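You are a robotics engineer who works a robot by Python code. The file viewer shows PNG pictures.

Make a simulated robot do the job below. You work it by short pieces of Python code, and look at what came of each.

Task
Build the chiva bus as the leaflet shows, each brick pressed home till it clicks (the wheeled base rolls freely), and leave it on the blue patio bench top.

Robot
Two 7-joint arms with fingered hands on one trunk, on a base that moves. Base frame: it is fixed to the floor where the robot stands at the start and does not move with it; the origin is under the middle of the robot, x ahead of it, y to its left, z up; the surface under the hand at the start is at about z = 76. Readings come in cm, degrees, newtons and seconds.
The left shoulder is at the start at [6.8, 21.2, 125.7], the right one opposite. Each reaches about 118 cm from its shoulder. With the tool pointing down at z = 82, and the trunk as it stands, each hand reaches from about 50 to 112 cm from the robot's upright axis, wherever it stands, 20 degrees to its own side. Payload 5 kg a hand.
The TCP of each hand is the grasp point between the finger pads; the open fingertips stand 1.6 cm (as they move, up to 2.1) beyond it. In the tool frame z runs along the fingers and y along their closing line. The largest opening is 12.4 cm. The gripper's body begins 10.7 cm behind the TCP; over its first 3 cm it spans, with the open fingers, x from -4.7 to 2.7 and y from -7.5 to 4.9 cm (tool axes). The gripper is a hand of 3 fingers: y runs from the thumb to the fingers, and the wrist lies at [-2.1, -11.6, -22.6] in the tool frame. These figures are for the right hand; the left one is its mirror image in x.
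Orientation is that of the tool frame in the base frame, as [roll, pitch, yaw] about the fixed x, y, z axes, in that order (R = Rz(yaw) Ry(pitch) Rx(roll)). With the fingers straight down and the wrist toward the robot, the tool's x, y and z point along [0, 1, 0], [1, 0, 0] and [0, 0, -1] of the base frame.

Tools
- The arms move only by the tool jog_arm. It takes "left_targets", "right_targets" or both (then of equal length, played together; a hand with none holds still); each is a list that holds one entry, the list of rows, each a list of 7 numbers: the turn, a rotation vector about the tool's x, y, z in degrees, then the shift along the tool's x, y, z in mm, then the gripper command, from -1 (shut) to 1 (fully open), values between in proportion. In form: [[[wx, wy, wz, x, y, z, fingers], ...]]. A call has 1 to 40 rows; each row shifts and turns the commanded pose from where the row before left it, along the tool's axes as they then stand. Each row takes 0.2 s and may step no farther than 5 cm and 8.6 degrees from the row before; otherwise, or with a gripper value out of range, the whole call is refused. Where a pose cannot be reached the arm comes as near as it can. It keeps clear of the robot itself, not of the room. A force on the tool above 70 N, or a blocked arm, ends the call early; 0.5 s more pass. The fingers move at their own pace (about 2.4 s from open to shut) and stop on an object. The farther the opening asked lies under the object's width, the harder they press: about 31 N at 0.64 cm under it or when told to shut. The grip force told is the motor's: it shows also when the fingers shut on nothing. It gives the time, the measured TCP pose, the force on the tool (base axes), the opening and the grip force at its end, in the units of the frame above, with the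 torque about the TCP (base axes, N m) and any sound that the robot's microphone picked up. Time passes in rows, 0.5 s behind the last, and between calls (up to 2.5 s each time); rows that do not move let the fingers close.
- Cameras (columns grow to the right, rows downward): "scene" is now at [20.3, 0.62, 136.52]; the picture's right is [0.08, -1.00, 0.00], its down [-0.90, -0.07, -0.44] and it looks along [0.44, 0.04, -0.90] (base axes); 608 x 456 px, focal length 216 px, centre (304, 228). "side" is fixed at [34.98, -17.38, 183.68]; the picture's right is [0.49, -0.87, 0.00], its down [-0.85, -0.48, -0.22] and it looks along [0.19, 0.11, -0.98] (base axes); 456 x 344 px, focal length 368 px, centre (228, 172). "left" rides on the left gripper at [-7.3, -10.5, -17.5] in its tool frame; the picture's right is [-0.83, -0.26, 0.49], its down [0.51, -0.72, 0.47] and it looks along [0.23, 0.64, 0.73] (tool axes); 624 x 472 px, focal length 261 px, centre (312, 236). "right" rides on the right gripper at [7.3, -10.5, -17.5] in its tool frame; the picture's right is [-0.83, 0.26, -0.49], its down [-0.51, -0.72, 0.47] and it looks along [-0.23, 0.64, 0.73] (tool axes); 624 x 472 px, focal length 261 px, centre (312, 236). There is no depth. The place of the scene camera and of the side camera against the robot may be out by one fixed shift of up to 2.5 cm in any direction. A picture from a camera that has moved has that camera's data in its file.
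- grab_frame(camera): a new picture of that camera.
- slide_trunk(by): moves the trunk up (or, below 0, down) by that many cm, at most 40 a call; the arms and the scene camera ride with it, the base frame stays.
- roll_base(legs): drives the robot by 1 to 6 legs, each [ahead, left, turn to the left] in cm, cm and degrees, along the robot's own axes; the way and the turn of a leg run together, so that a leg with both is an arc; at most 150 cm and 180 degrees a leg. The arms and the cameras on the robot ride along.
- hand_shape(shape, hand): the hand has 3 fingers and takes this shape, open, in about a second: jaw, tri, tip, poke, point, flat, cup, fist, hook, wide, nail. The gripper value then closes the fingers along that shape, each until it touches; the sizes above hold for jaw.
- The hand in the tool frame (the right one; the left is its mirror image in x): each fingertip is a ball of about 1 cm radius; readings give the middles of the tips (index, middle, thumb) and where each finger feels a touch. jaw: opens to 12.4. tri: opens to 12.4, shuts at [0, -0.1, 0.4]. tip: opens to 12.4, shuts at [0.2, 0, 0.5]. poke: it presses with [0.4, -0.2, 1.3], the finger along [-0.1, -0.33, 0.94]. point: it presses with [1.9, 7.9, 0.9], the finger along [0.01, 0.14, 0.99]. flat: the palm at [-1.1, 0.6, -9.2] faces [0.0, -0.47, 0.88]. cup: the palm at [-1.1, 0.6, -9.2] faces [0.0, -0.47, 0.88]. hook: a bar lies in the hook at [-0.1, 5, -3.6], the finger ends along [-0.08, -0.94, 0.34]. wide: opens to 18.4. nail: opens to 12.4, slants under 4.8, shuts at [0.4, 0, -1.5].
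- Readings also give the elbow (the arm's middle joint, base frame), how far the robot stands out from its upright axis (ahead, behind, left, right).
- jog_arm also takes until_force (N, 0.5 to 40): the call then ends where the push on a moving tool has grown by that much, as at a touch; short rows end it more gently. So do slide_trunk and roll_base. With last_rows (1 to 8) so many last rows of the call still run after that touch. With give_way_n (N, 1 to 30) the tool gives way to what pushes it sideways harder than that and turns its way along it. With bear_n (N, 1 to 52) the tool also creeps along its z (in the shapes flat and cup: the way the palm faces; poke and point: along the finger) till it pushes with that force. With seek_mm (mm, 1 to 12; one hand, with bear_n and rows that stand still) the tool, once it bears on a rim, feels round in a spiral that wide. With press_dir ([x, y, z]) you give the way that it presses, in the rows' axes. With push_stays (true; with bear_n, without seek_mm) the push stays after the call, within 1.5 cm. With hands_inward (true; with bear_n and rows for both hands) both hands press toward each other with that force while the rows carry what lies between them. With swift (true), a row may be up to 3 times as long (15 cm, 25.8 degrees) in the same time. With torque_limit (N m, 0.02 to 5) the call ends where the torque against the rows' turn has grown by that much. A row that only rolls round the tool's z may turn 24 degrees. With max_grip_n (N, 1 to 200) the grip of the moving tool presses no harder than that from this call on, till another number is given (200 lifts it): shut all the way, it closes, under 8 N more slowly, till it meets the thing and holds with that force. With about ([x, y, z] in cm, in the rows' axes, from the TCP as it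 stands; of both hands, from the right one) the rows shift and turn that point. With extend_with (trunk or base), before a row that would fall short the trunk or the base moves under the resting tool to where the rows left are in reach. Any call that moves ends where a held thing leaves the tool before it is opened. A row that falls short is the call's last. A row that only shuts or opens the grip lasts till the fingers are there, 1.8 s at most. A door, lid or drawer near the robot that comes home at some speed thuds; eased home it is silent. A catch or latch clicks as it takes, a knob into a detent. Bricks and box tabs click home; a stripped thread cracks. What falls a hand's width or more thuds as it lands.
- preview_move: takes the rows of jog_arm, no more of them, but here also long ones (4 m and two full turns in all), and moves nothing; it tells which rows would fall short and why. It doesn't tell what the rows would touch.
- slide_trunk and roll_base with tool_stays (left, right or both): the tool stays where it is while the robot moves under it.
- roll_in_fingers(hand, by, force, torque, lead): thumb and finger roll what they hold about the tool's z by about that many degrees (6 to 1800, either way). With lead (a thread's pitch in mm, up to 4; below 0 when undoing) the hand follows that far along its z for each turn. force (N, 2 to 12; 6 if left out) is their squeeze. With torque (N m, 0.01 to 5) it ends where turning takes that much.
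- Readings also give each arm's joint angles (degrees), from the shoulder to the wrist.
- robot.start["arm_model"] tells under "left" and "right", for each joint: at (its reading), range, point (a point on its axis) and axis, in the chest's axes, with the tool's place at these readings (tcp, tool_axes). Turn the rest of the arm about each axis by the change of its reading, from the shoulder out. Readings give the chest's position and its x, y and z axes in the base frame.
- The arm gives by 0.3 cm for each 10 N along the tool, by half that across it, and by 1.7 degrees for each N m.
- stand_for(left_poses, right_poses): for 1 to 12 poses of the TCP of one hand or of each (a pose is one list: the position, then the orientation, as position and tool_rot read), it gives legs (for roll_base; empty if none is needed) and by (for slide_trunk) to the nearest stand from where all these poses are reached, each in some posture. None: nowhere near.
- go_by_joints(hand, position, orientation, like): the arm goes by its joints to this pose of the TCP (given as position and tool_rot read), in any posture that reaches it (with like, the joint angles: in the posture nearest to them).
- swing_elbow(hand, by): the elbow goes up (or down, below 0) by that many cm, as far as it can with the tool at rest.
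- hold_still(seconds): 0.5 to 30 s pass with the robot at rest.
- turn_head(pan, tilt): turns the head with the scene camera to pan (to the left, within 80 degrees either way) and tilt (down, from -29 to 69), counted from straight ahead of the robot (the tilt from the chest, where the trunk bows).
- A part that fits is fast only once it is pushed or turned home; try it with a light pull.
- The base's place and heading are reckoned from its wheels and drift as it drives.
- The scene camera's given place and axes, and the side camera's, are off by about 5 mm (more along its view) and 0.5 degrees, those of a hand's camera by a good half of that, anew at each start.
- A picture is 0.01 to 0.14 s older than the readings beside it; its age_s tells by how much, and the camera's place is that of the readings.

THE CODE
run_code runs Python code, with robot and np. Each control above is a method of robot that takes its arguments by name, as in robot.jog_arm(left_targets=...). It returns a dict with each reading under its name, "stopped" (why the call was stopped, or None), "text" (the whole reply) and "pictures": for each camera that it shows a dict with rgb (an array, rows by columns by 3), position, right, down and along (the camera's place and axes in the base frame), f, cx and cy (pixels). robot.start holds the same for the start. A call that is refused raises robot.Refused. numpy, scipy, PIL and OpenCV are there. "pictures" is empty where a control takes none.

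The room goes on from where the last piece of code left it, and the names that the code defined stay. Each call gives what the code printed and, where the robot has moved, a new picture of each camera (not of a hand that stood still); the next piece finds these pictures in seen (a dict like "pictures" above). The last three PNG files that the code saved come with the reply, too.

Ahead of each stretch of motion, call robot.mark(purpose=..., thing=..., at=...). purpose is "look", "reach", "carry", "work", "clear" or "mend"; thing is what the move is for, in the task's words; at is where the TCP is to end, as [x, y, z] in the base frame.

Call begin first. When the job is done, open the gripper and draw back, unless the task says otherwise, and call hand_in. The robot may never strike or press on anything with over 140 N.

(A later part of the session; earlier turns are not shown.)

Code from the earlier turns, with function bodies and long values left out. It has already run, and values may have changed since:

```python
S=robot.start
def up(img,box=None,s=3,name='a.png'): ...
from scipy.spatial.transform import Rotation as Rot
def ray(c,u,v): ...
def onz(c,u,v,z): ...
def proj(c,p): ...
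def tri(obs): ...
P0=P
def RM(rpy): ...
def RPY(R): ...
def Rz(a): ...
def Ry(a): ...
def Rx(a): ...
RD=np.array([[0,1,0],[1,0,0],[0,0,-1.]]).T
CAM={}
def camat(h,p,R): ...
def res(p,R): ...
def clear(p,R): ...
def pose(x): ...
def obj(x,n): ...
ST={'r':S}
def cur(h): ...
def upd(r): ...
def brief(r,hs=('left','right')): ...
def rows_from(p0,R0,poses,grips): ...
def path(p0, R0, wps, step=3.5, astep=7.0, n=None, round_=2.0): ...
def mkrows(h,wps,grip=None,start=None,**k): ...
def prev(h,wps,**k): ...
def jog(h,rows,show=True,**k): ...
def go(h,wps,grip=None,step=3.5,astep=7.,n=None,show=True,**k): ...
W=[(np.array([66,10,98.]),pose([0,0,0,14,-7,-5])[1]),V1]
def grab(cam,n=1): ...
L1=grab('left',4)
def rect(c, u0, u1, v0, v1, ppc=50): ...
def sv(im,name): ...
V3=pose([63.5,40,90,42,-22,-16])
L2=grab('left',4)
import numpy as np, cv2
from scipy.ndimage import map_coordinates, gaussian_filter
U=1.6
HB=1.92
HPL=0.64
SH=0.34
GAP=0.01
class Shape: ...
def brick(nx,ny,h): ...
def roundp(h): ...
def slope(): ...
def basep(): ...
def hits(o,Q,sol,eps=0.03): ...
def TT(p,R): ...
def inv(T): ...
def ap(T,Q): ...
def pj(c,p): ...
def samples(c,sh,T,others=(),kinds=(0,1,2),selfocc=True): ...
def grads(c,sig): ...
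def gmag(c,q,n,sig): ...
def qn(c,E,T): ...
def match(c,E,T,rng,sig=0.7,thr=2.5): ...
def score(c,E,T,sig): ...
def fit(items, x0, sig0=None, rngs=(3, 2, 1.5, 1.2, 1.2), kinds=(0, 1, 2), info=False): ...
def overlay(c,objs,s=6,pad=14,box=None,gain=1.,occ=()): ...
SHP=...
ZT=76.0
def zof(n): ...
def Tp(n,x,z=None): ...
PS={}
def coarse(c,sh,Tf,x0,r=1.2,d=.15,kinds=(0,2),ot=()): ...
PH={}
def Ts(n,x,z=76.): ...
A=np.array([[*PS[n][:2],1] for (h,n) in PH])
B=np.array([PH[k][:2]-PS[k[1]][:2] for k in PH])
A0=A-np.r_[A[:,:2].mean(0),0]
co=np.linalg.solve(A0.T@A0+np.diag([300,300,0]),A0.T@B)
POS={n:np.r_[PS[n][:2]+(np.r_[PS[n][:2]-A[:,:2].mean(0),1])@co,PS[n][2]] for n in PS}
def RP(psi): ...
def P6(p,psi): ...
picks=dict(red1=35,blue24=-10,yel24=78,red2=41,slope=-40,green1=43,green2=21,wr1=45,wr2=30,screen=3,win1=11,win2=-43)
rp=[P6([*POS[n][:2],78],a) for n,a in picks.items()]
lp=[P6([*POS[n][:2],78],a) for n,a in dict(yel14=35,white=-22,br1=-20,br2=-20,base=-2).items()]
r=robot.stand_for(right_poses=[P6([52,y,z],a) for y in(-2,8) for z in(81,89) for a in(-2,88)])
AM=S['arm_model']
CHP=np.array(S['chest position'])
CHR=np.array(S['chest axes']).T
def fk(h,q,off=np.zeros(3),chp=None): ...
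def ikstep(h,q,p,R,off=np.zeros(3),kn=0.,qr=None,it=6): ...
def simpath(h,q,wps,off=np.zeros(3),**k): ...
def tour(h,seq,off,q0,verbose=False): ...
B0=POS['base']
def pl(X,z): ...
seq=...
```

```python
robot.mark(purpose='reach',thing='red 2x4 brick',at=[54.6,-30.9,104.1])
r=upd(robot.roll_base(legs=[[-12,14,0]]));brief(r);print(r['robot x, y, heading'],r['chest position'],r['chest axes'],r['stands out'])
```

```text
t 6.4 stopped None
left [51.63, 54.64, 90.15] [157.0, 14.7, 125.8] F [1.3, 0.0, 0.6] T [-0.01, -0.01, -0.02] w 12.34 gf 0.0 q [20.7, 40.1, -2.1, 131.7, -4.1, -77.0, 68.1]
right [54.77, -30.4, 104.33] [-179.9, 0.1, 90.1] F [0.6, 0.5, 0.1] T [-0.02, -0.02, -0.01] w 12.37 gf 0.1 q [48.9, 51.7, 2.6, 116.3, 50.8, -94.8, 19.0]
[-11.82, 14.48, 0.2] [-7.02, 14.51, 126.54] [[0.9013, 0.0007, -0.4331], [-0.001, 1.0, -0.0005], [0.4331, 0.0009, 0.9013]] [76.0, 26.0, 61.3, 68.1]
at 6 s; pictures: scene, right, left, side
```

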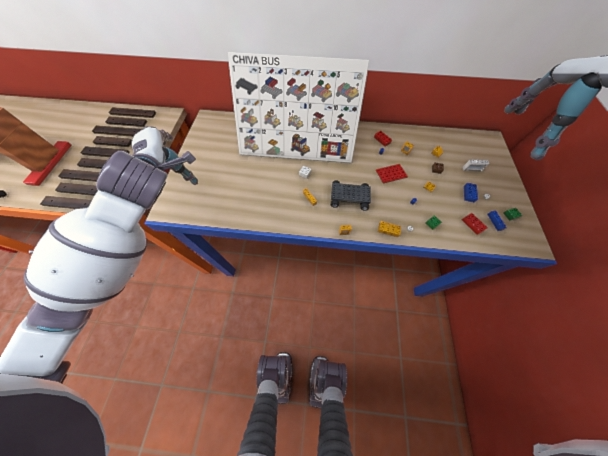

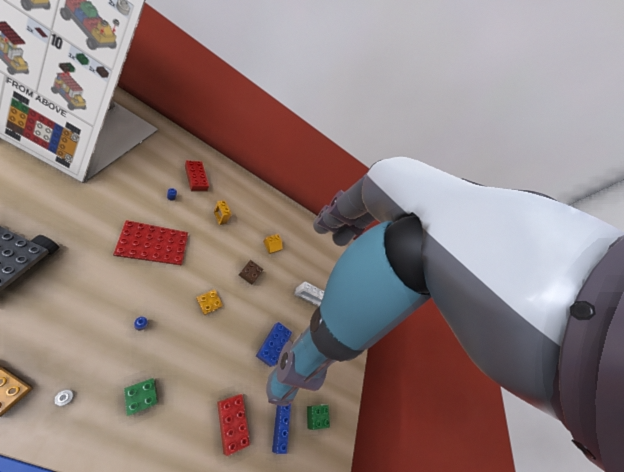

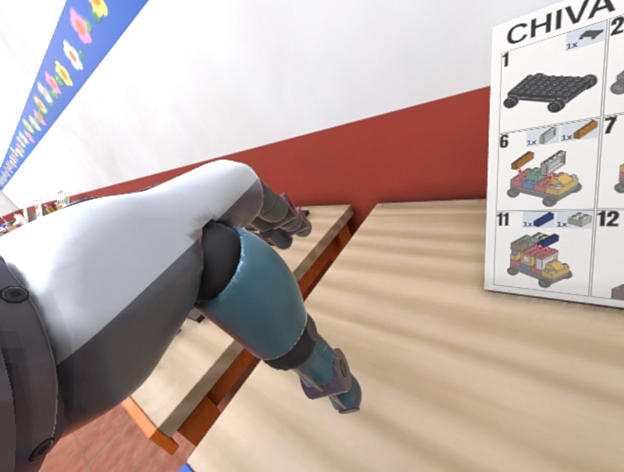

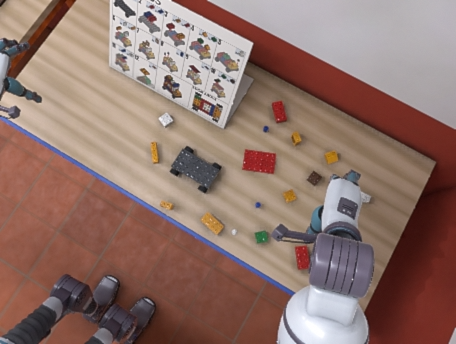

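```python
OFF=np.array(ST['r']['chest position'])-CHP
VIEWS=[]
def look(h,n=3,tag=''):
    cs=[];r=None
    for i in range(n):
        r=robot.grab_frame(camera=h);cs.append(r['pictures'][h])
    c=dict(cs[-1]);c['rgb']=np.mean([x['rgb'].astype(np.float32) for x in cs],0)
    c['tag']=tag;c['hand']=h;c['tool']=cur(h);c['last']=r
    return c
R1=look('right')
print([k for k in R1['last']]);print(R1['position'],R1['tool'][0]+R1['tool'][1]@CAM['right']['t'])
def grads(c,sig,gam=None):
    gam=gam or GAM;k=('g',sig,gam)
    if k not in c:
        im=255*((np.clip(c['rgb'].astype(np.float32),0,255)+2)/255)**gam
        c[k]=(np.stack([gaussian_filter(im[...,i],sig,order=(0,1)) for i in range(3)]),np.stack([gaussian_filter(im[...,i],sig,order=(1,0)) for i in range(3)]))
    return c[k]
GAM=1.
names=['red1','red2','br1','br2','win2','slope','brown','yplate','green1','green2','wr1','roof']
PR={}
for n in names:
    x0=coarse(R1,SHP[n],lambda x:Tp(n,x),POS[n],r=.9)
    out=[]
    for GAM in(.5,1.,1.5):
        x,st=fit(lambda x:[(R1,SHP[n],Ts(n,x),())],[*x0,1],[1,1,10,.1],kinds=(0,2));out.append(x[3].round(3))
    GAM=1.;x,st=fit(lambda x:[(R1,SHP[n],Tp(n,x),())],x0,[1,1,10],kinds=(0,2));PR[n]=x
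    print(n,x,x-POS[n],out,st['rms'],st['inl'])
sv(overlay(R1,[(SHP[n],Tp(n,PR[n])) for n in names],5,box=(30,150,350,465)),'a.png')
```

```text
['stopped', 'text', 'taken', 'pictures']
[ 44.21 -23.27 121.68] [ 44.23 -23.17 121.91]
red1 [ 45.88 -35.88 -54.06] [0.33 0.26 0.63] [np.float64(0.981), np.float64(0.983), np.float64(0.984)] 0.34 0.74
red2 [ 80.75  -9.9  -48.7 ] [-0.08  0.31 -0.01] [np.float64(0.96), np.float64(0.974), np.float64(0.987)] 0.29 0.67
br1 [ 52.53 -18.05 -67.23] [ 0.27  0.2  -6.79] [np.float64(0.916), np.float64(0.938), np.float64(0.969)] 0.22 0.86
br2 [ 73.92  -9.   -69.15] [ 0.12  0.32 -8.69] [np.float64(0.906), np.float64(0.921), np.float64(0.932)] 0.3 0.84
win2 [  75.23  -18.2  -128.73] [-0.17  0.48  2.96] [np.float64(0.875), np.float64(0.917), np.float64(0.955)] 0.3 0.69
slope [  75.95  -30.07 -124.04] [0.06 0.05 6.24] [np.float64(0.907), np.float64(0.938), np.float64(0.951)] 0.34 0.73
brown [ 67.64 -28.58 -99.41] [-0.02  0.37  0.47] [np.float64(0.975), np.float64(0.98), np.float64(0.986)] 0.23 0.88
yplate [ 59.62 -24.76 -36.4 ] [0.16 0.25 0.1 ] [np.float64(0.963), np.float64(0.969), np.float64(0.967)] 0.32 0.76
green1 [ 45.05 -23.25 -48.12] [ 0.28  0.25 -1.36] [np.float64(0.976), np.float64(0.981), np.float64(0.985)] 0.3 0.95
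green2 [ 50.49 -48.99 -72.17] [ 0.18  0.39 -2.78] [np.float64(0.96), np.float64(0.965), np.float64(0.972)] 0.28 0.68
wr1 [ 42.52 -15.93 -67.52] [ 0.32  0.13 -7.06] [np.float64(0.97), np.float64(0.968), np.float64(0.965)] 0.2 0.87
roof [ 64.16 -12.2  -68.31] [0.04 0.2  0.28] [np.float64(0.992), np.float64(0.991), np.float64(1.029)] 0.35 0.7
at 6 s; pictures: a.png
```

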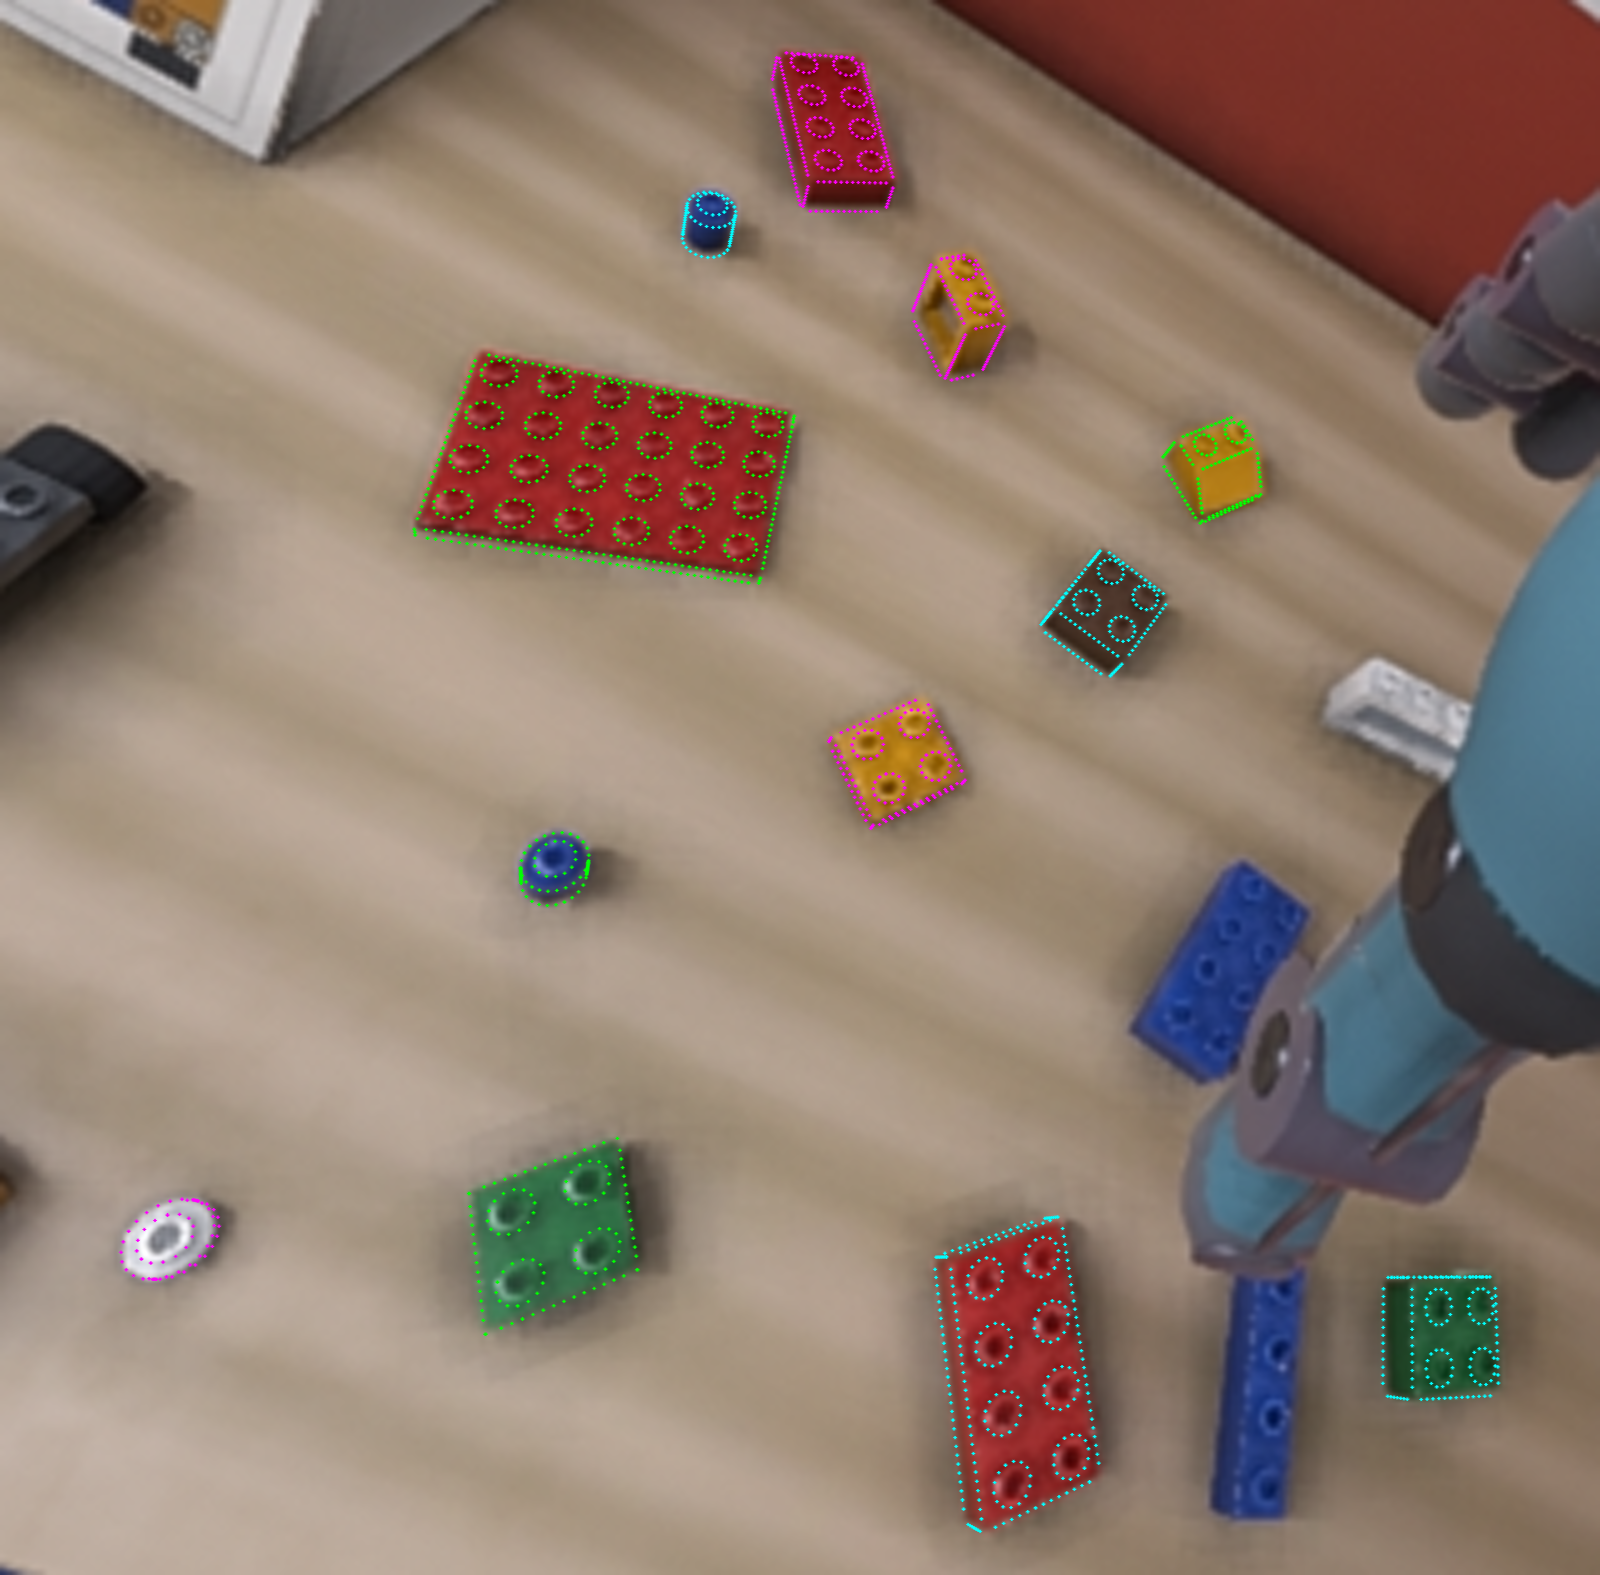

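```python
for i in range(3):
    r=robot.grab_frame(camera='right');c=r['pictures']['right'];print([repr(float(v)) for v in c['position']],c['along'].tolist(),c['age_s'])
print(r['text'])
print(seen['right']['position'] if 'right' in seen else seen.keys())
for c in(P0['right'],R1,P0['left'],L1,L2): print(c['position'].tolist(),c['right'].tolist(),c['down'].tolist(),c['along'].tolist())
print(fk('right',ST['r']['right_joint angles'],OFF)[0],ST['r']['right_position'])
print(ST['r']['text'])
```

```text
['44.21', '-23.27', '121.68'] [0.641, -0.2309, -0.732] 0.021
['44.21', '-23.27', '121.68'] [0.641, -0.2309, -0.732] 0.021
['44.21', '-23.27', '121.68'] [0.641, -0.2309, -0.732] 0.021
taken
[ 44.21 -23.27 121.68]
[56.04, -37.69, 121.72] [0.2612, -0.8301, 0.4926] [-0.7231, -0.5062, -0.47] [0.6395, -0.2334, -0.7325]
[44.21, -23.27, 121.68] [0.2633, -0.8297, 0.4923] [-0.721, -0.5083, -0.471] [0.641, -0.2309, -0.732]
[59.94, -1.43, 118.14] [-0.2629, -0.8305, -0.4911] [-0.721, 0.5074, -0.472] [0.6411, 0.2301, -0.7321]
[52.4, 6.18, 103.65] [0.5139, -0.7962, -0.3193] [-0.5682, -0.0371, -0.822] [0.6427, 0.6039, -0.4715]
[52.41, 27.33, 103.56] [0.5086, -0.797, -0.3257] [-0.5722, -0.0303, -0.8195] [0.6434, 0.6032, -0.4714]
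[ 54.56 -30.49 104.3 ] [54.77, -30.4, 104.33]
time: 6.4
left_position: [51.63, 54.64, 90.15]
left_tool_rot: [157.0, 14.7, 125.8]
left_force: [1.3, 0.0, 0.6]
left_torque: [-0.01, -0.01, -0.02]
left_gripper_width: 12.34
left_grip_force: 0.0
left_shape: jaw
left_fingertips: [[-0.89, 7.14, 0.39], [1.56, 7.21, 0.5], [0.02, -7.2, 0.2]]
left_joint angles: [20.7, 40.1, -2.1, 131.7, -4.1, -77.0, 68.1]
left_elbow: [-4.75, 66.3, 88.75]
right_position: [54.77, -30.4, 104.33]
right_tool_rot: [-179.9, 0.1, 90.1]
right_force: [0.6, 0.5, 0.1]
right_torque: [-0.02, -0.02, -0.01]
right_gripper_width: 12.37
right_grip_force: 0.1
right_shape: jaw
right_fingertips: [[0.86, 7.15, 0.42], [-1.56, 7.17, 0.54], [0.03, -7.2, 0.21]]
right_joint angles: [48.9, 51.7, 2.6, 116.3, 50.8, -94.8, 19.0]
right_elbow: [10.17, -44.27, 99.98]
trunk travel left (down, up): [-45.0, 11.4]
robot x, y, heading: [-11.82, 14.48, 0.2]
stands out: [76.0, 26.0, 61.3, 68.1]
chest position: [-7.02, 14.51, 126.54]
chest axes: [[0.9013, 0.0007, -0.4331], [-0.001, 1.0, -0.0005], [0.4331, 0.0009, 0.9013]]
head pan, tilt: [4.7, 63.9]
at 6 s; pictures: none, as the robot has not moved
```

```python
for n in POS: POS[n]=PR[n].copy() if n in PR else POS[n]+[.18,.27,.1]
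POS['slope'][2]=-130.;POS['win2'][2]=-132.
CAM['right']['t']=np.array([7.28,-10.52,-17.48])
CAM['left']['t']=np.array([-7.26,-10.49,-17.51])
TL={'left':[],'right':[]}
def toolfromcam(h,c):
    M=np.stack([c['right'],c['down'],c['along']],1);R=M@CAM[h]['R'].T;u,s,vt=np.linalg.svd(R);R=u@vt
    return np.array(c['position'])-R@CAM[h]['t'],R
def look(h,n=2,tag=''):
    cs=[]
    for i in range(n): cs.append(robot.grab_frame(camera=h)['pictures'][h])
    c=dict(cs[-1]);c['rgb']=np.mean([x['rgb'].astype(np.float32) for x in cs],0)
    c['tag']=tag;c['hand']=h;c['read']=cur(h);c['tool']=toolfromcam(h,c);c['tips']=np.array(ST['r'][h+'_fingertips']);c['t']=ST['r']['time']
    p,R=c['read'];TL[h].append((R.T@(c['position']-p),R.T@np.stack([c['right'],c['down'],c['along']],1)))
    VIEWS.append(c);return c
def gv(w): return float(np.clip(w/12.4*2-1,-1,1))
def psi_of(R): return np.degrees(np.arctan2(R[1,1],R[0,1]))
def tcp_for(xy,z,psi,off=(0,0)):
    R=RP(psi);return np.array([xy[0],xy[1],z])-R@np.array([off[0],off[1],0]),R
R1=look('right',tag='start')
x=POS['red1'];H=tcp_for(x[:2],82,x[2]+90,(-.35,0));CMD={'right':H}
robot.mark(purpose='reach',thing='red 2x4 brick',at=list(H[0]-[0,0,4.3]))
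r=go('right',[(H[0]+[1,.5,4],H[1]),H],grip=gv(8.4))
print(r['right_fingertips'],r['right_elbow'])
c=look('right',tag='red1 hover');print(H[0],c['tool'][0],RPY(c['tool'][1]),RPY(H[1]))
x,st=fit(lambda x:[(c,SHP['red1'],Tp('red1',x),())],POS['red1'],[1,1,10],rngs=(4,3,2,1.5,1.2));print(x,st)
sv(overlay(c,[(SHP['red1'],Tp('red1',x))],6,pad=60),'a.png')
```

```text
t 8.6 stopped None
right [45.61, -35.61, 81.79] [179.5, -0.1, 125.8] F [-0.8, -0.9, 0.1] T [-0.01, 0.0, -0.03] w 8.64 gf 0.0 q [18.2, 47.6, 17.2, 107.1, 71.2, -75.1, -33.9]
  | right joints allow a turn about the tool's z of: [290.0, -160.0]
[[0.8, 5.21, 0.53], [-1.49, 5.19, 0.48], [0.06, -5.29, 0.41]] [-5.57, -42.94, 93.83]
[ 45.68 -35.6   82.  ] [ 45.53 -35.66  81.87] [179.48  -0.01 126.1 ] [-180.      0.    125.94]
[ 45.59 -35.78 -54.16] {'rms': 0.37, 'n': 259, 'inl': 0.69, 'sd': array([0.02, 0.01, 0.37])}
at 9 s; pictures: scene, right, side, a.png
```

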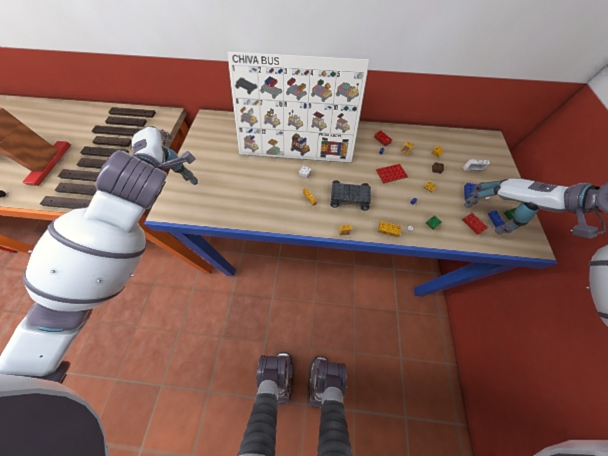

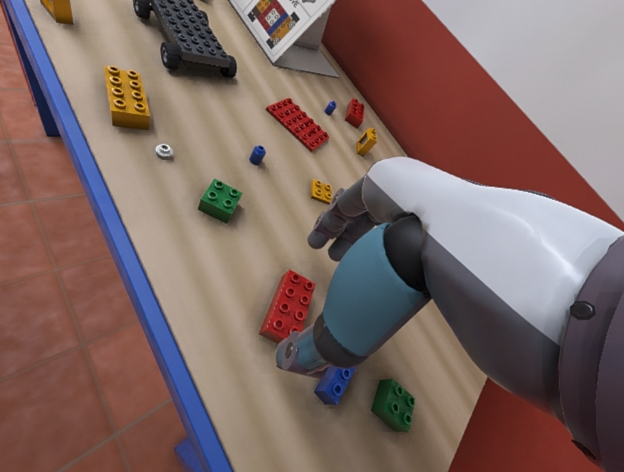

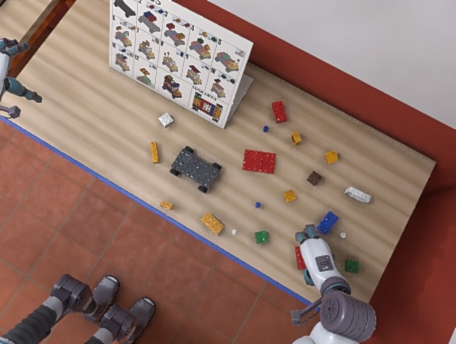

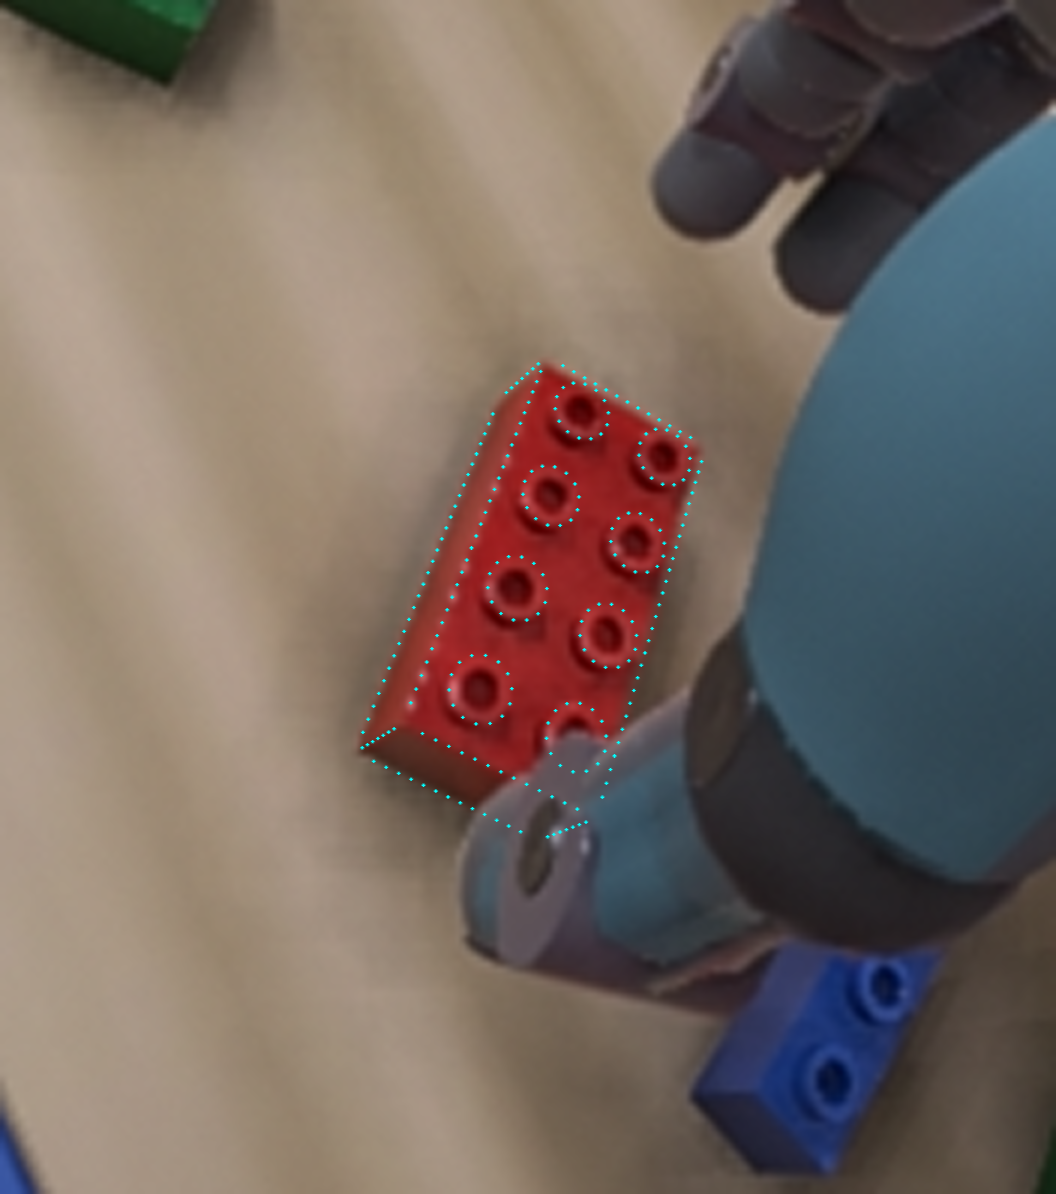

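```python
SR=0.47;SIN=0.27
def _stud(s,x,y,z):
    s.prism((x,y),SR,z,z+SH,8);s.circ((x,y,z+SH),SR,1);s.circ((x,y,z+SH),SIN,3,12)
Shape.stud=_stud
def mkshapes():
    return dict(red1=brick(2,4,HB),red2=brick(2,4,HB),blue24=brick(2,4,HB),yel24=brick(2,4,HB),slope=slope(),green1=brick(2,2,HB),green2=brick(2,2,HB),
 wr1=roundp(HPL),wr2=roundp(HPL),screen=brick(1,4,2*HB),yel14=brick(1,4,HB),win1=brick(2,1,2*HB),win2=brick(2,1,2*HB),br1=roundp(HB),br2=roundp(HB),
 roof=brick(6,4,HPL),brown=brick(2,2,HB),blue14=brick(1,4,HB),white=brick(2,2,HB),yplate=brick(2,2,HPL),base=basep())
SHP=mkshapes()
def handmask(c,fingers=True):
    h=c['hand'];m=np.zeros((472,624),np.uint8);cc=camat(h,np.zeros(3),np.eye(3))
    fl=(lambda P:np.array([(624-u,v) for u,v in P])) if h=='left' else (lambda P:np.array(P))
    cv2.fillPoly(m,[fl([(624,225),(560,195),(470,178),(400,152),(372,160),(360,185),(375,222),(345,245),(326,280),(322,315),(345,360),(385,345),(428,300),(460,355),(520,400),(560,472),(624,472)]).astype(np.int32)],1)
    def cap(a,b,ra,rb):
        for t in np.linspace(0,1,12):
            p=np.array(a)*(1-t)+np.array(b)*t;q=pj(cc,p);r=(ra*(1-t)+rb*t)*261/((p-cc['position'])@cc['along'])
            cv2.circle(m,(int(q[0]),int(q[1])),int(r+1.5),1,-1)
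    T=c['tips'];th=T[2]
    cap(th,[0,th[1]*.75-1.6,-3.0],1.05,1.25);cap([0,th[1]*.75-1.6,-3.0],[0,th[1]*.4-3.,-6.5],1.25,1.5)
    if fingers:
        for f in T[:2]: cap(f,[f[0],f[1]*.55+3.6,-3.5],1.05,1.2);cap([f[0],f[1]*.55+3.6,-3.5],[f[0],5,-8],1.2,1.4)
    return m
def corr(c,he,dv=None):
    # camera with hand-eye correction he=(t in tool cm, rotvec in tool deg about the camera)
    p,R=c['tool'];D=Rot.from_rotvec(R@np.radians(he[3:6])).as_matrix();o=dict(c)
    o['position']=np.array(c['position'])+R@he[:3]
    for k in('right','down','along'): o[k]=D@np.array(c[k])
    return o
R2=c
for v in(R1,R2):
    v['mask']=handmask(v);grads(v,.7)
obs=[(R1,n) for n in['red1','red2','br1','br2','brown','yplate','green1','green2','wr1','roof']]+[(R2,n) for n in['red1','red2','br1','br2','yplate','green1','green2','wr1','roof']]
for v,n in obs:
    x0=coarse(v,SHP[n],lambda x:Tp(n,x),POS[n],r=.6,d=.1,kinds=(0,2,3))
    x,st=fit(lambda x:[(v,SHP[n],Tp(n,x),())],x0,[1,1,10],kinds=(0,2,3));print(v['tag'],n,x,st['rms'],st['inl']);v.setdefault('fit',{})[n]=x
im=R2['rgb'].copy();im[cv2.morphologyEx(R2['mask'],cv2.MORPH_GRADIENT,np.ones((2,2)))>0]=(0,255,0);up(im,(240,140,460,400),4,'b.png')
sv(overlay(R2,[(SHP[n],Tp(n,R2['fit'][n])) for n in('green1','wr1','br1')],10,box=(145,135,275,230)),'a.png')
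up(R2['rgb'],(90,0,250,140),9,'c.png')
```

```text
start red1 [ 45.88 -35.89 -54.  ] 0.35 0.78
start red2 [ 80.75  -9.88 -48.51] 0.33 0.63
start br1 [ 52.55 -18.02 -77.48] 0.21 0.89
start br2 [ 73.9   -9.02 -60.28] 0.33 0.76
start brown [ 67.64 -28.58 -99.42] 0.28 0.78
start yplate [ 59.64 -24.75 -35.54] 0.35 0.76
start green1 [ 45.05 -23.23 -48.37] 0.31 0.88
start green2 [ 50.53 -49.09 -71.93] 0.32 0.73
start wr1 [ 42.52 -15.91 -73.42] 0.21 0.97
start roof [ 64.39 -12.03 -68.16] 0.36 0.73
red1 hover red1 [ 45.58 -35.77 -54.04] 0.31 0.77
red1 hover red2 [ 80.86  -9.59 -47.73] 0.39 0.68
red1 hover br1 [ 52.36 -17.81 -77.9 ] 0.26 0.88
red1 hover br2 [ 73.95  -8.65 -69.51] 0.38 0.64
red1 hover yplate [ 59.39 -24.64 -37.04] 0.4 0.69
red1 hover green1 [ 44.79 -23.05 -47.89] 0.37 0.72
red1 hover green2 [ 50.23 -48.92 -69.23] 0.37 0.71
red1 hover wr1 [ 42.24 -15.77 -67.49] 0.33 0.78
red1 hover roof [ 64.05 -11.98 -68.31] 0.36 0.73
at 9 s; pictures: b.png, a.png, c.png
```

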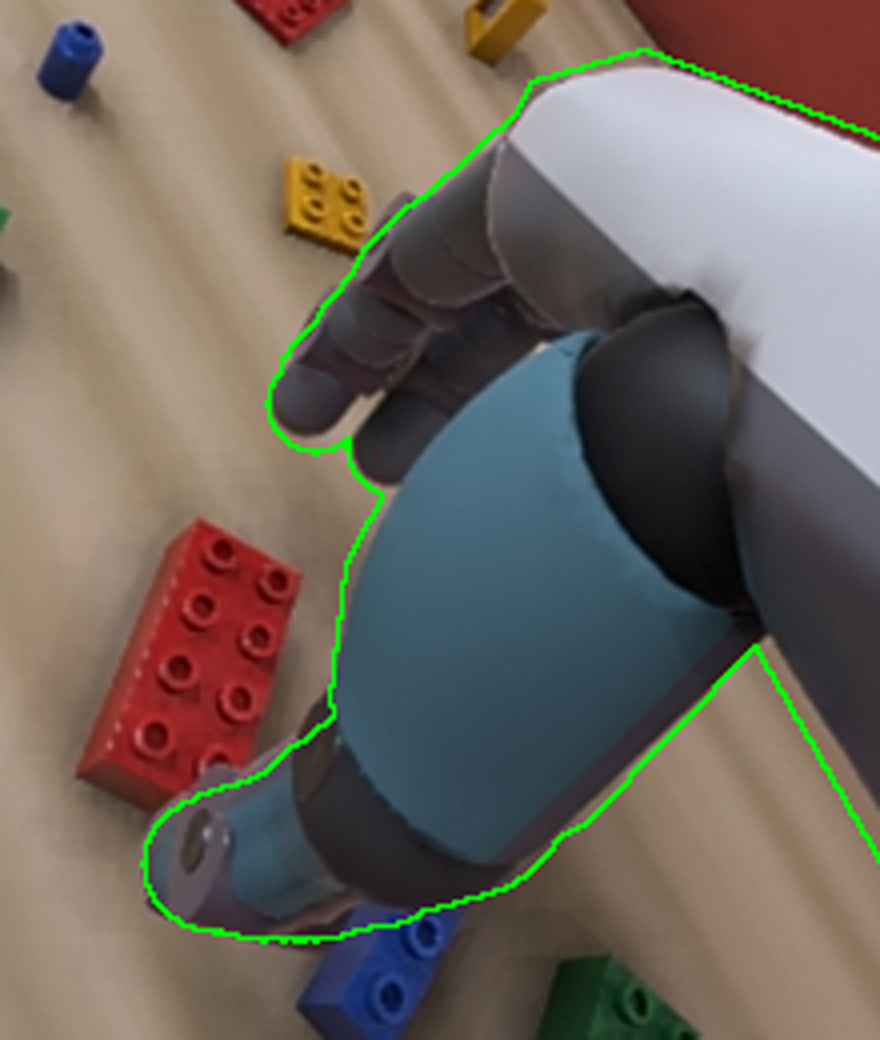

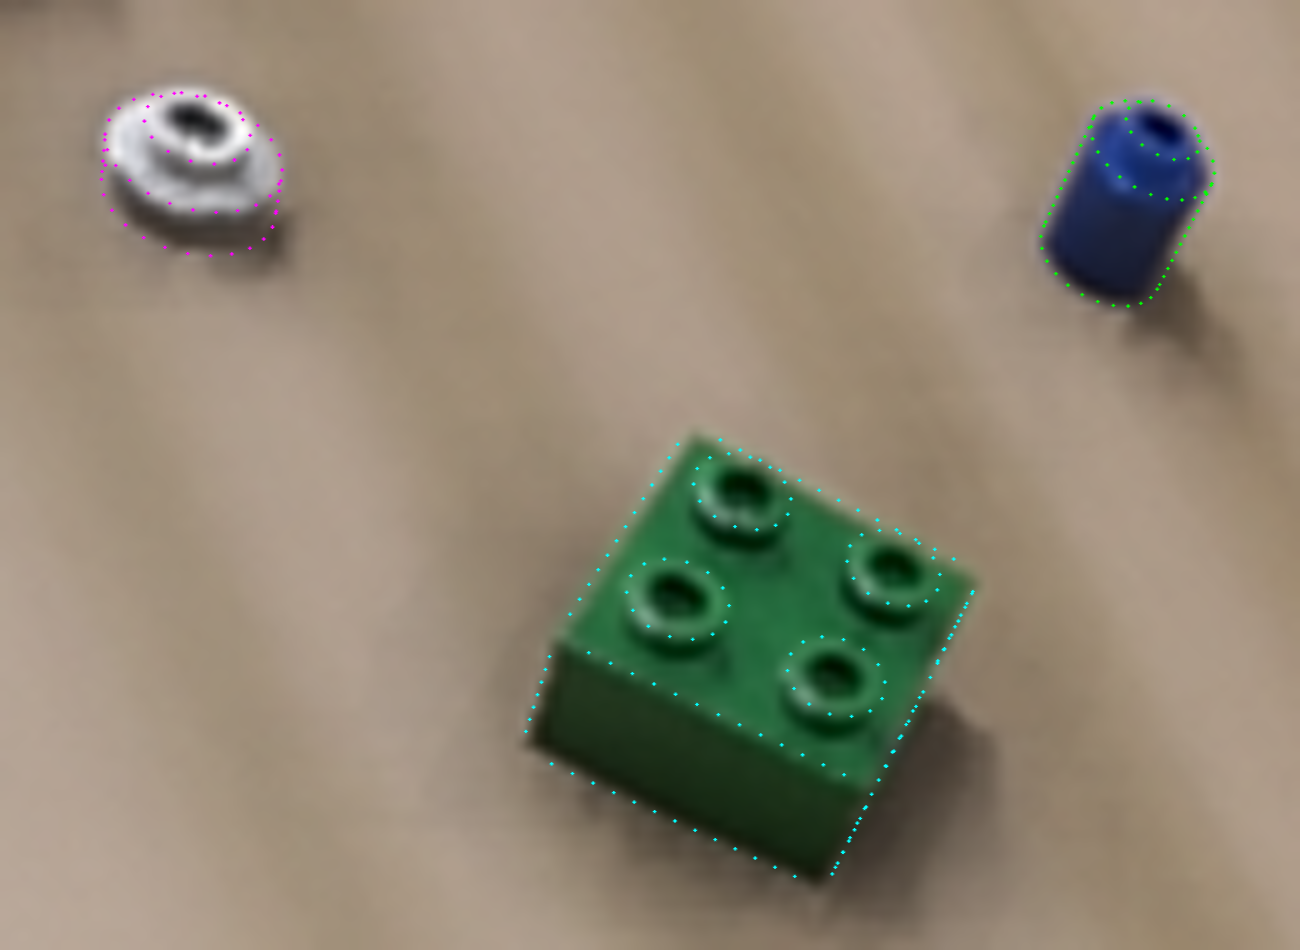

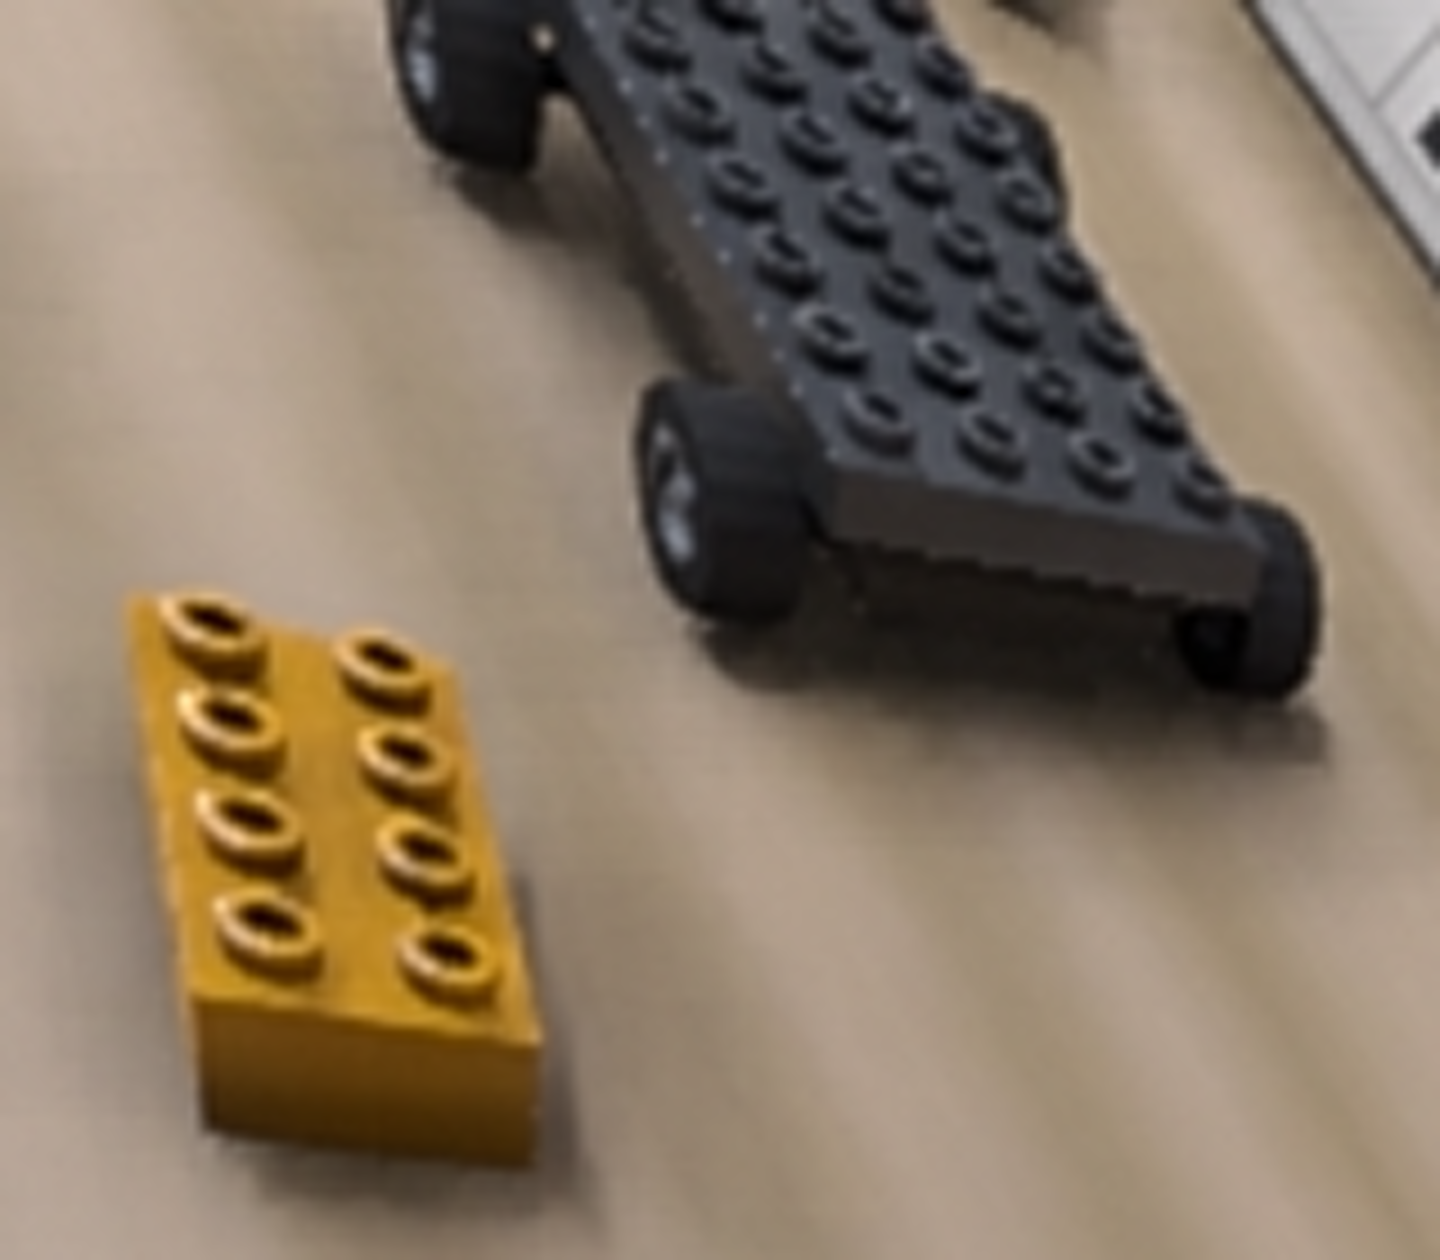

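```python
def shape_jac(n):
    g=globals();base=SHP[n].E[:,:3];J=[]
    for k in SPN:
        o=g[k];g[k]=o+1e-5;E=mk1(n).E[:,:3];g[k]=o
        J.append((E-base)/1e-5 if E.shape==base.shape else base*0)
    return np.stack(J,-1)
MK=dict(red1=(2,4,'HB'),red2=(2,4,'HB'),blue24=(2,4,'HB'),yel24=(2,4,'HB'),green1=(2,2,'HB'),green2=(2,2,'HB'),screen=(1,4,'2*HB'),yel14=(1,4,'HB'),win1=(2,1,'2*HB'),win2=(2,1,'2*HB'),roof=(6,4,'HPL'),brown=(2,2,'HB'),blue14=(1,4,'HB'),white=(2,2,'HB'),yplate=(2,2,'HPL'))
def mk1(n):
    if n in MK: a,b,h=MK[n];return brick(a,b,eval(h))
    return dict(slope=slope,base=basep,wr1=lambda:roundp(HPL),wr2=lambda:roundp(HPL),br1=lambda:roundp(HB),br2=lambda:roundp(HB))[n]()
def basep():
    s=Shape();s.box((-4*U+GAP,-2*U+GAP,-1.3),(4*U-GAP,2*U-GAP,0),bottom=False);s.studs=[]
    for i in range(8):
        for j in range(4): s.stud((i-3.5)*U,(j-1.5)*U,0);s.studs.append(((i-3.5)*U,(j-1.5)*U,SH))
    s.dim=(12.8,6.4,0);return s.done()
SPN=['U','GAP','SH','SR','SIN','HB','HPL']
HE={'right':np.zeros(6),'left':np.zeros(6)}
def measure(v,n,x0,rngs=(2,1.5,1.2),kinds=(0,1,2,3),ot=()):
    # free 4-dof fit only to find the edges; returns matched edge data
    c=corr(v,HE[v['hand']]);sh=SHP[n]
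    Tf=lambda x:Tp(n,x[:3],ZT+x[3])
    x,st=fit(lambda x:[(c,sh,Tf(x),ot)],[*x0,0],[1,1,10,.15],rngs=rngs,kinds=kinds)
    E=samples(c,sh,Tf(x),ot,kinds);q,nn,w=match(c,E,Tf(x),1.2)
    Js=shape_jac(n);idx=[np.argmin(np.abs(sh.E[:,:6]-e[:6]).sum(1)) for e in E]
    return dict(v=v,n=n,key=n,E=E[:,:3].copy(),kind=E[:,6],Js=Js[idx],s0=np.array([globals()[k] for k in SPN]),q=q,nn=nn,w=w,x=x,st=st)
def BA(M,sp_sig,he_sig=(.3,.3,.3,.3,.3,.3),vsig=(.02,.03),zsig=.5,its=6,verbose=True):
    keys=list(dict.fromkeys(m['key'] for m in M));vs=list({id(m['v']):m['v'] for m in M}.values())
    x0=[];sg=[];ix={}
    def add(k,v,s): ix[k]=np.arange(len(x0),len(x0)+len(v));x0.extend(v);sg.extend(s)
    for h in('right','left'): add(h,[0]*6,he_sig)
    add('z',[76.,3.04],[zsig,.5]);add('sp',SP0,sp_sig)
    for k in keys: add(('p',k),list([m for m in M if m['key']==k][0]['x'][:3]),[5,5,20])
    for v in vs: add(('v',id(v)),[0]*6,[vsig[0]]*3+[vsig[1]]*3)
    x0=np.array(x0,float);sg=np.array(sg,float);x=x0.copy()
    def r1(m,x):
        v=m['v'];c=corr(v,x[ix[v['hand']]]+x[ix['v',id(v)]]);p=x[ix['p',m['key']]];z=x[ix['z']]
        E=m['E']+m['Js']@(x[ix['sp']]-m['s0'])
        Q=E@Rz(p[2]).T+[p[0],p[1],z[0]+(z[1] if m['n']=='base' else 0)]
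        return ((pj(c,Q)-m['q'])*m['nn']).sum(1)
    for it in range(its):
        A=np.diag(1/sg**2);b=(x-x0)/sg**2;rs=[]
        for m in M:
            v=m['v'];I=np.r_[ix[v['hand']],ix['z'],ix['sp'],ix['p',m['key']]];r=r1(m,x);J=[]
            for i in I: y=x.copy();y[i]+=1e-4;J.append((r1(m,y)-r)/1e-4)
            J=np.array(J).T;J=np.c_[J,J[:,:6]];I=np.r_[I,ix['v',id(v)]]
            w=m['w']/(1+(r/(.5 if it>1 else 3))**2)
            A[np.ix_(I,I)]+=J.T@(J*w[:,None]);b[I]+=J.T@(r*w);rs.append(np.sqrt((w*r*r).sum()/max(w.sum(),1e-9)))
        x=x-np.linalg.solve(A,b)
    sd=np.sqrt(np.diag(np.linalg.inv(A)))
    if verbose:
        for k in('right','left','z','sp'): print(k,np.round(x[ix[k]],3).tolist(),'+-',np.round(sd[ix[k]],3).tolist())
        print('rms',np.round(rs,2))
    return {k:x[i] for k,i in ix.items()}
SP0=[1.6,.01,.34,.47,.27,1.92,.64]
R2['fit']['yel24']=coarse(R2,SHP['yel24'],lambda x:Tp('yel24',x),POS['yel24'],r=.8,d=.1,kinds=(0,2,3))
R2['fit']['base']=coarse(R2,SHP['base'],lambda x:Tp('base',x),POS['base'],r=.8,d=.1,kinds=(0,1,3))
MM=[measure(v,n,v['fit'][n]) for v in(R1,R2) for n in v['fit'] if n[:2] not in('br','wr') or n=='brown']
o=BA(MM,[.02,.05,.05,.05,.05,.05,.05])
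o=BA(MM,[.001,.05,.05,.05,.05,.05,.05])
print({k[1]:v for k,v in o.items() if k[0]=='p'})
```

```text
right [-0.171, -0.19, -0.04, 0.198, 0.023, 0.123] +- [0.128, 0.135, 0.258, 0.061, 0.073, 0.271]
left [0.0, 0.0, 0.0, 0.0, 0.0, 0.0] +- [0.3, 0.3, 0.3, 0.3, 0.3, 0.3]
z [75.885, 3.014] +- [0.263, 0.1]
sp [1.598, 0.043, 0.441, 0.48, 0.246, 1.892, 0.533] +- [0.004, 0.006, 0.013, 0.007, 0.005, 0.023, 0.024]
rms [0.32 0.4  0.33 0.34 0.29 0.34 0.39 0.28 0.42 0.37 0.29 0.28 0.39 0.3  0.44]
right [-0.157, -0.193, -0.045, 0.204, 0.027, 0.119] +- [0.125, 0.134, 0.258, 0.061, 0.073, 0.271]
left [0.0, 0.0, 0.0, 0.0, 0.0, 0.0] +- [0.3, 0.3, 0.3, 0.3, 0.3, 0.3]
z [75.871, 3.027] +- [0.262, 0.097]
sp [1.6, 0.045, 0.441, 0.48, 0.246, 1.894, 0.533] +- [0.001, 0.005, 0.013, 0.007, 0.005, 0.023, 0.024]
rms [0.32 0.4  0.33 0.34 0.29 0.34 0.39 0.28 0.42 0.37 0.29 0.28 0.39 0.3  0.44]
{'red1': array([ 45.49, -36.08, -54.21]), 'red2': array([ 80.53, -10.12, -48.49]), 'brown': array([ 67.36, -28.77, -99.37]), 'yplate': array([ 59.36, -24.91, -36.43]), 'green1': array([ 44.71, -23.34, -48.67]), 'green2': array([ 50.13, -49.28, -69.79]), 'roof': array([ 64.08, -12.21, -68.48]), 'yel24': array([ 41.13,  -9.23, -12.  ]), 'base': array([ 52.38,   2.58, -91.66])}
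at 9 s; pictures: none, as the robot has not moved
```

```python
GAP=.04;SH=.43;SIN=.25;SR=.48;HB=1.92;HPL=.55
SHP={n:mk1(n) for n in SHP}
HE['right']=o['right'].copy();ZT=o['z'][0];HBASE=o['z'][1]
for k,v in o.items():
    if k[0]=='p': POS[k[1]]=v.copy()
for n in('wr1','br1','br2','win2','slope','blue24','screen','wr2','blue14','win1','yel14','white'): POS[n][:2]+=[-.3,-.15]
LASTV={'right':R2}
def curr(h):
    r=ST['r'];return np.array(r[h+'_position'],float),RM(r[h+'_tool_rot'])
def cur(h):
    v=LASTV.get(h)
    if v is not None and v['t']==ST['r']['time']: return v['tool']
    return curr(h)
def look(h,n=2,tag=''):
    cs=[]
    for i in range(n): cs.append(robot.grab_frame(camera=h)['pictures'][h])
    c=dict(cs[-1]);c['rgb']=np.mean([x['rgb'].astype(np.float32) for x in cs],0)
    c['tag']=tag;c['hand']=h;c['read']=curr(h);c['tool']=toolfromcam(h,c);c['tips']=np.array(ST['r'][h+'_fingertips']);c['t']=ST['r']['time']
    p,R=c['read'];TL[h].append((R.T@(c['position']-p),R.T@np.stack([c['right'],c['down'],c['along']],1)))
    c['mask']=handmask(c);grads(c,.7);grads(c,1.0)
    VIEWS.append(c);LASTV[h]=c;return c
def CC(v): return corr(v,HE[v['hand']])
def perr(h,tgt):
    p,R=cur(h);print('  pose',p,'err',p-tgt[0],'rot err',Rot.from_matrix(R@tgt[1].T).as_rotvec(degrees=True))
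x=POS['red1'];Gp=tcp_for(x[:2],77.72,x[2]+90,(-.35,0))
robot.mark(purpose='reach',thing='red 2x4 brick',at=list(Gp[0]))
rows=mkrows('right',[Gp],step=1.6)+[[0,0,0,0,0,0,-1]]
r=jog('right',rows);print(r['right_fingertips'])
c=look('right',tag='red1 grip');perr('right',Gp)
c['mask']=handmask(c,False)
x,st=fit(lambda x:[(CC(c),SHP['red1'],Tp('red1',x),())],POS['red1'],[1,1,10],rngs=(4,3,2,1.5,1.2),kinds=(0,1,2,3));print(x,st)
sv(overlay(CC(c),[(SHP['red1'],Tp('red1',x))],8,pad=35),'a.png')
```

```text
t 11.4 stopped None
right [45.45, -35.79, 77.78] [-179.5, 0.2, 125.4] F [0.2, 0.0, 0.1] T [-0.02, 0.02, -0.03] w 6.03 gf 22.3 q [17.3, 46.2, 15.3, 104.9, 69.1, -72.5, -35.8]
  | right_touch: [[0.82, 2.74, 0.63], -, [-0.08, -3.67, 0.45]]
  | right joints allow a turn about the tool's z of: [290.0, -160.0]
[[0.76, 3.5, 0.44], [-1.54, 3.73, 0.52], [0.05, -4.54, 0.44]]
  pose [ 45.4  -35.81  77.81] err [ 0.12 -0.02  0.09] rot err [-0.38  0.2  -0.09]
[ 45.64 -36.05 -54.85] {'rms': 0.33, 'n': 238, 'inl': 0.53, 'sd': array([0.02, 0.02, 0.5 ])}
at 11 s; pictures: scene, right, side, a.png
```

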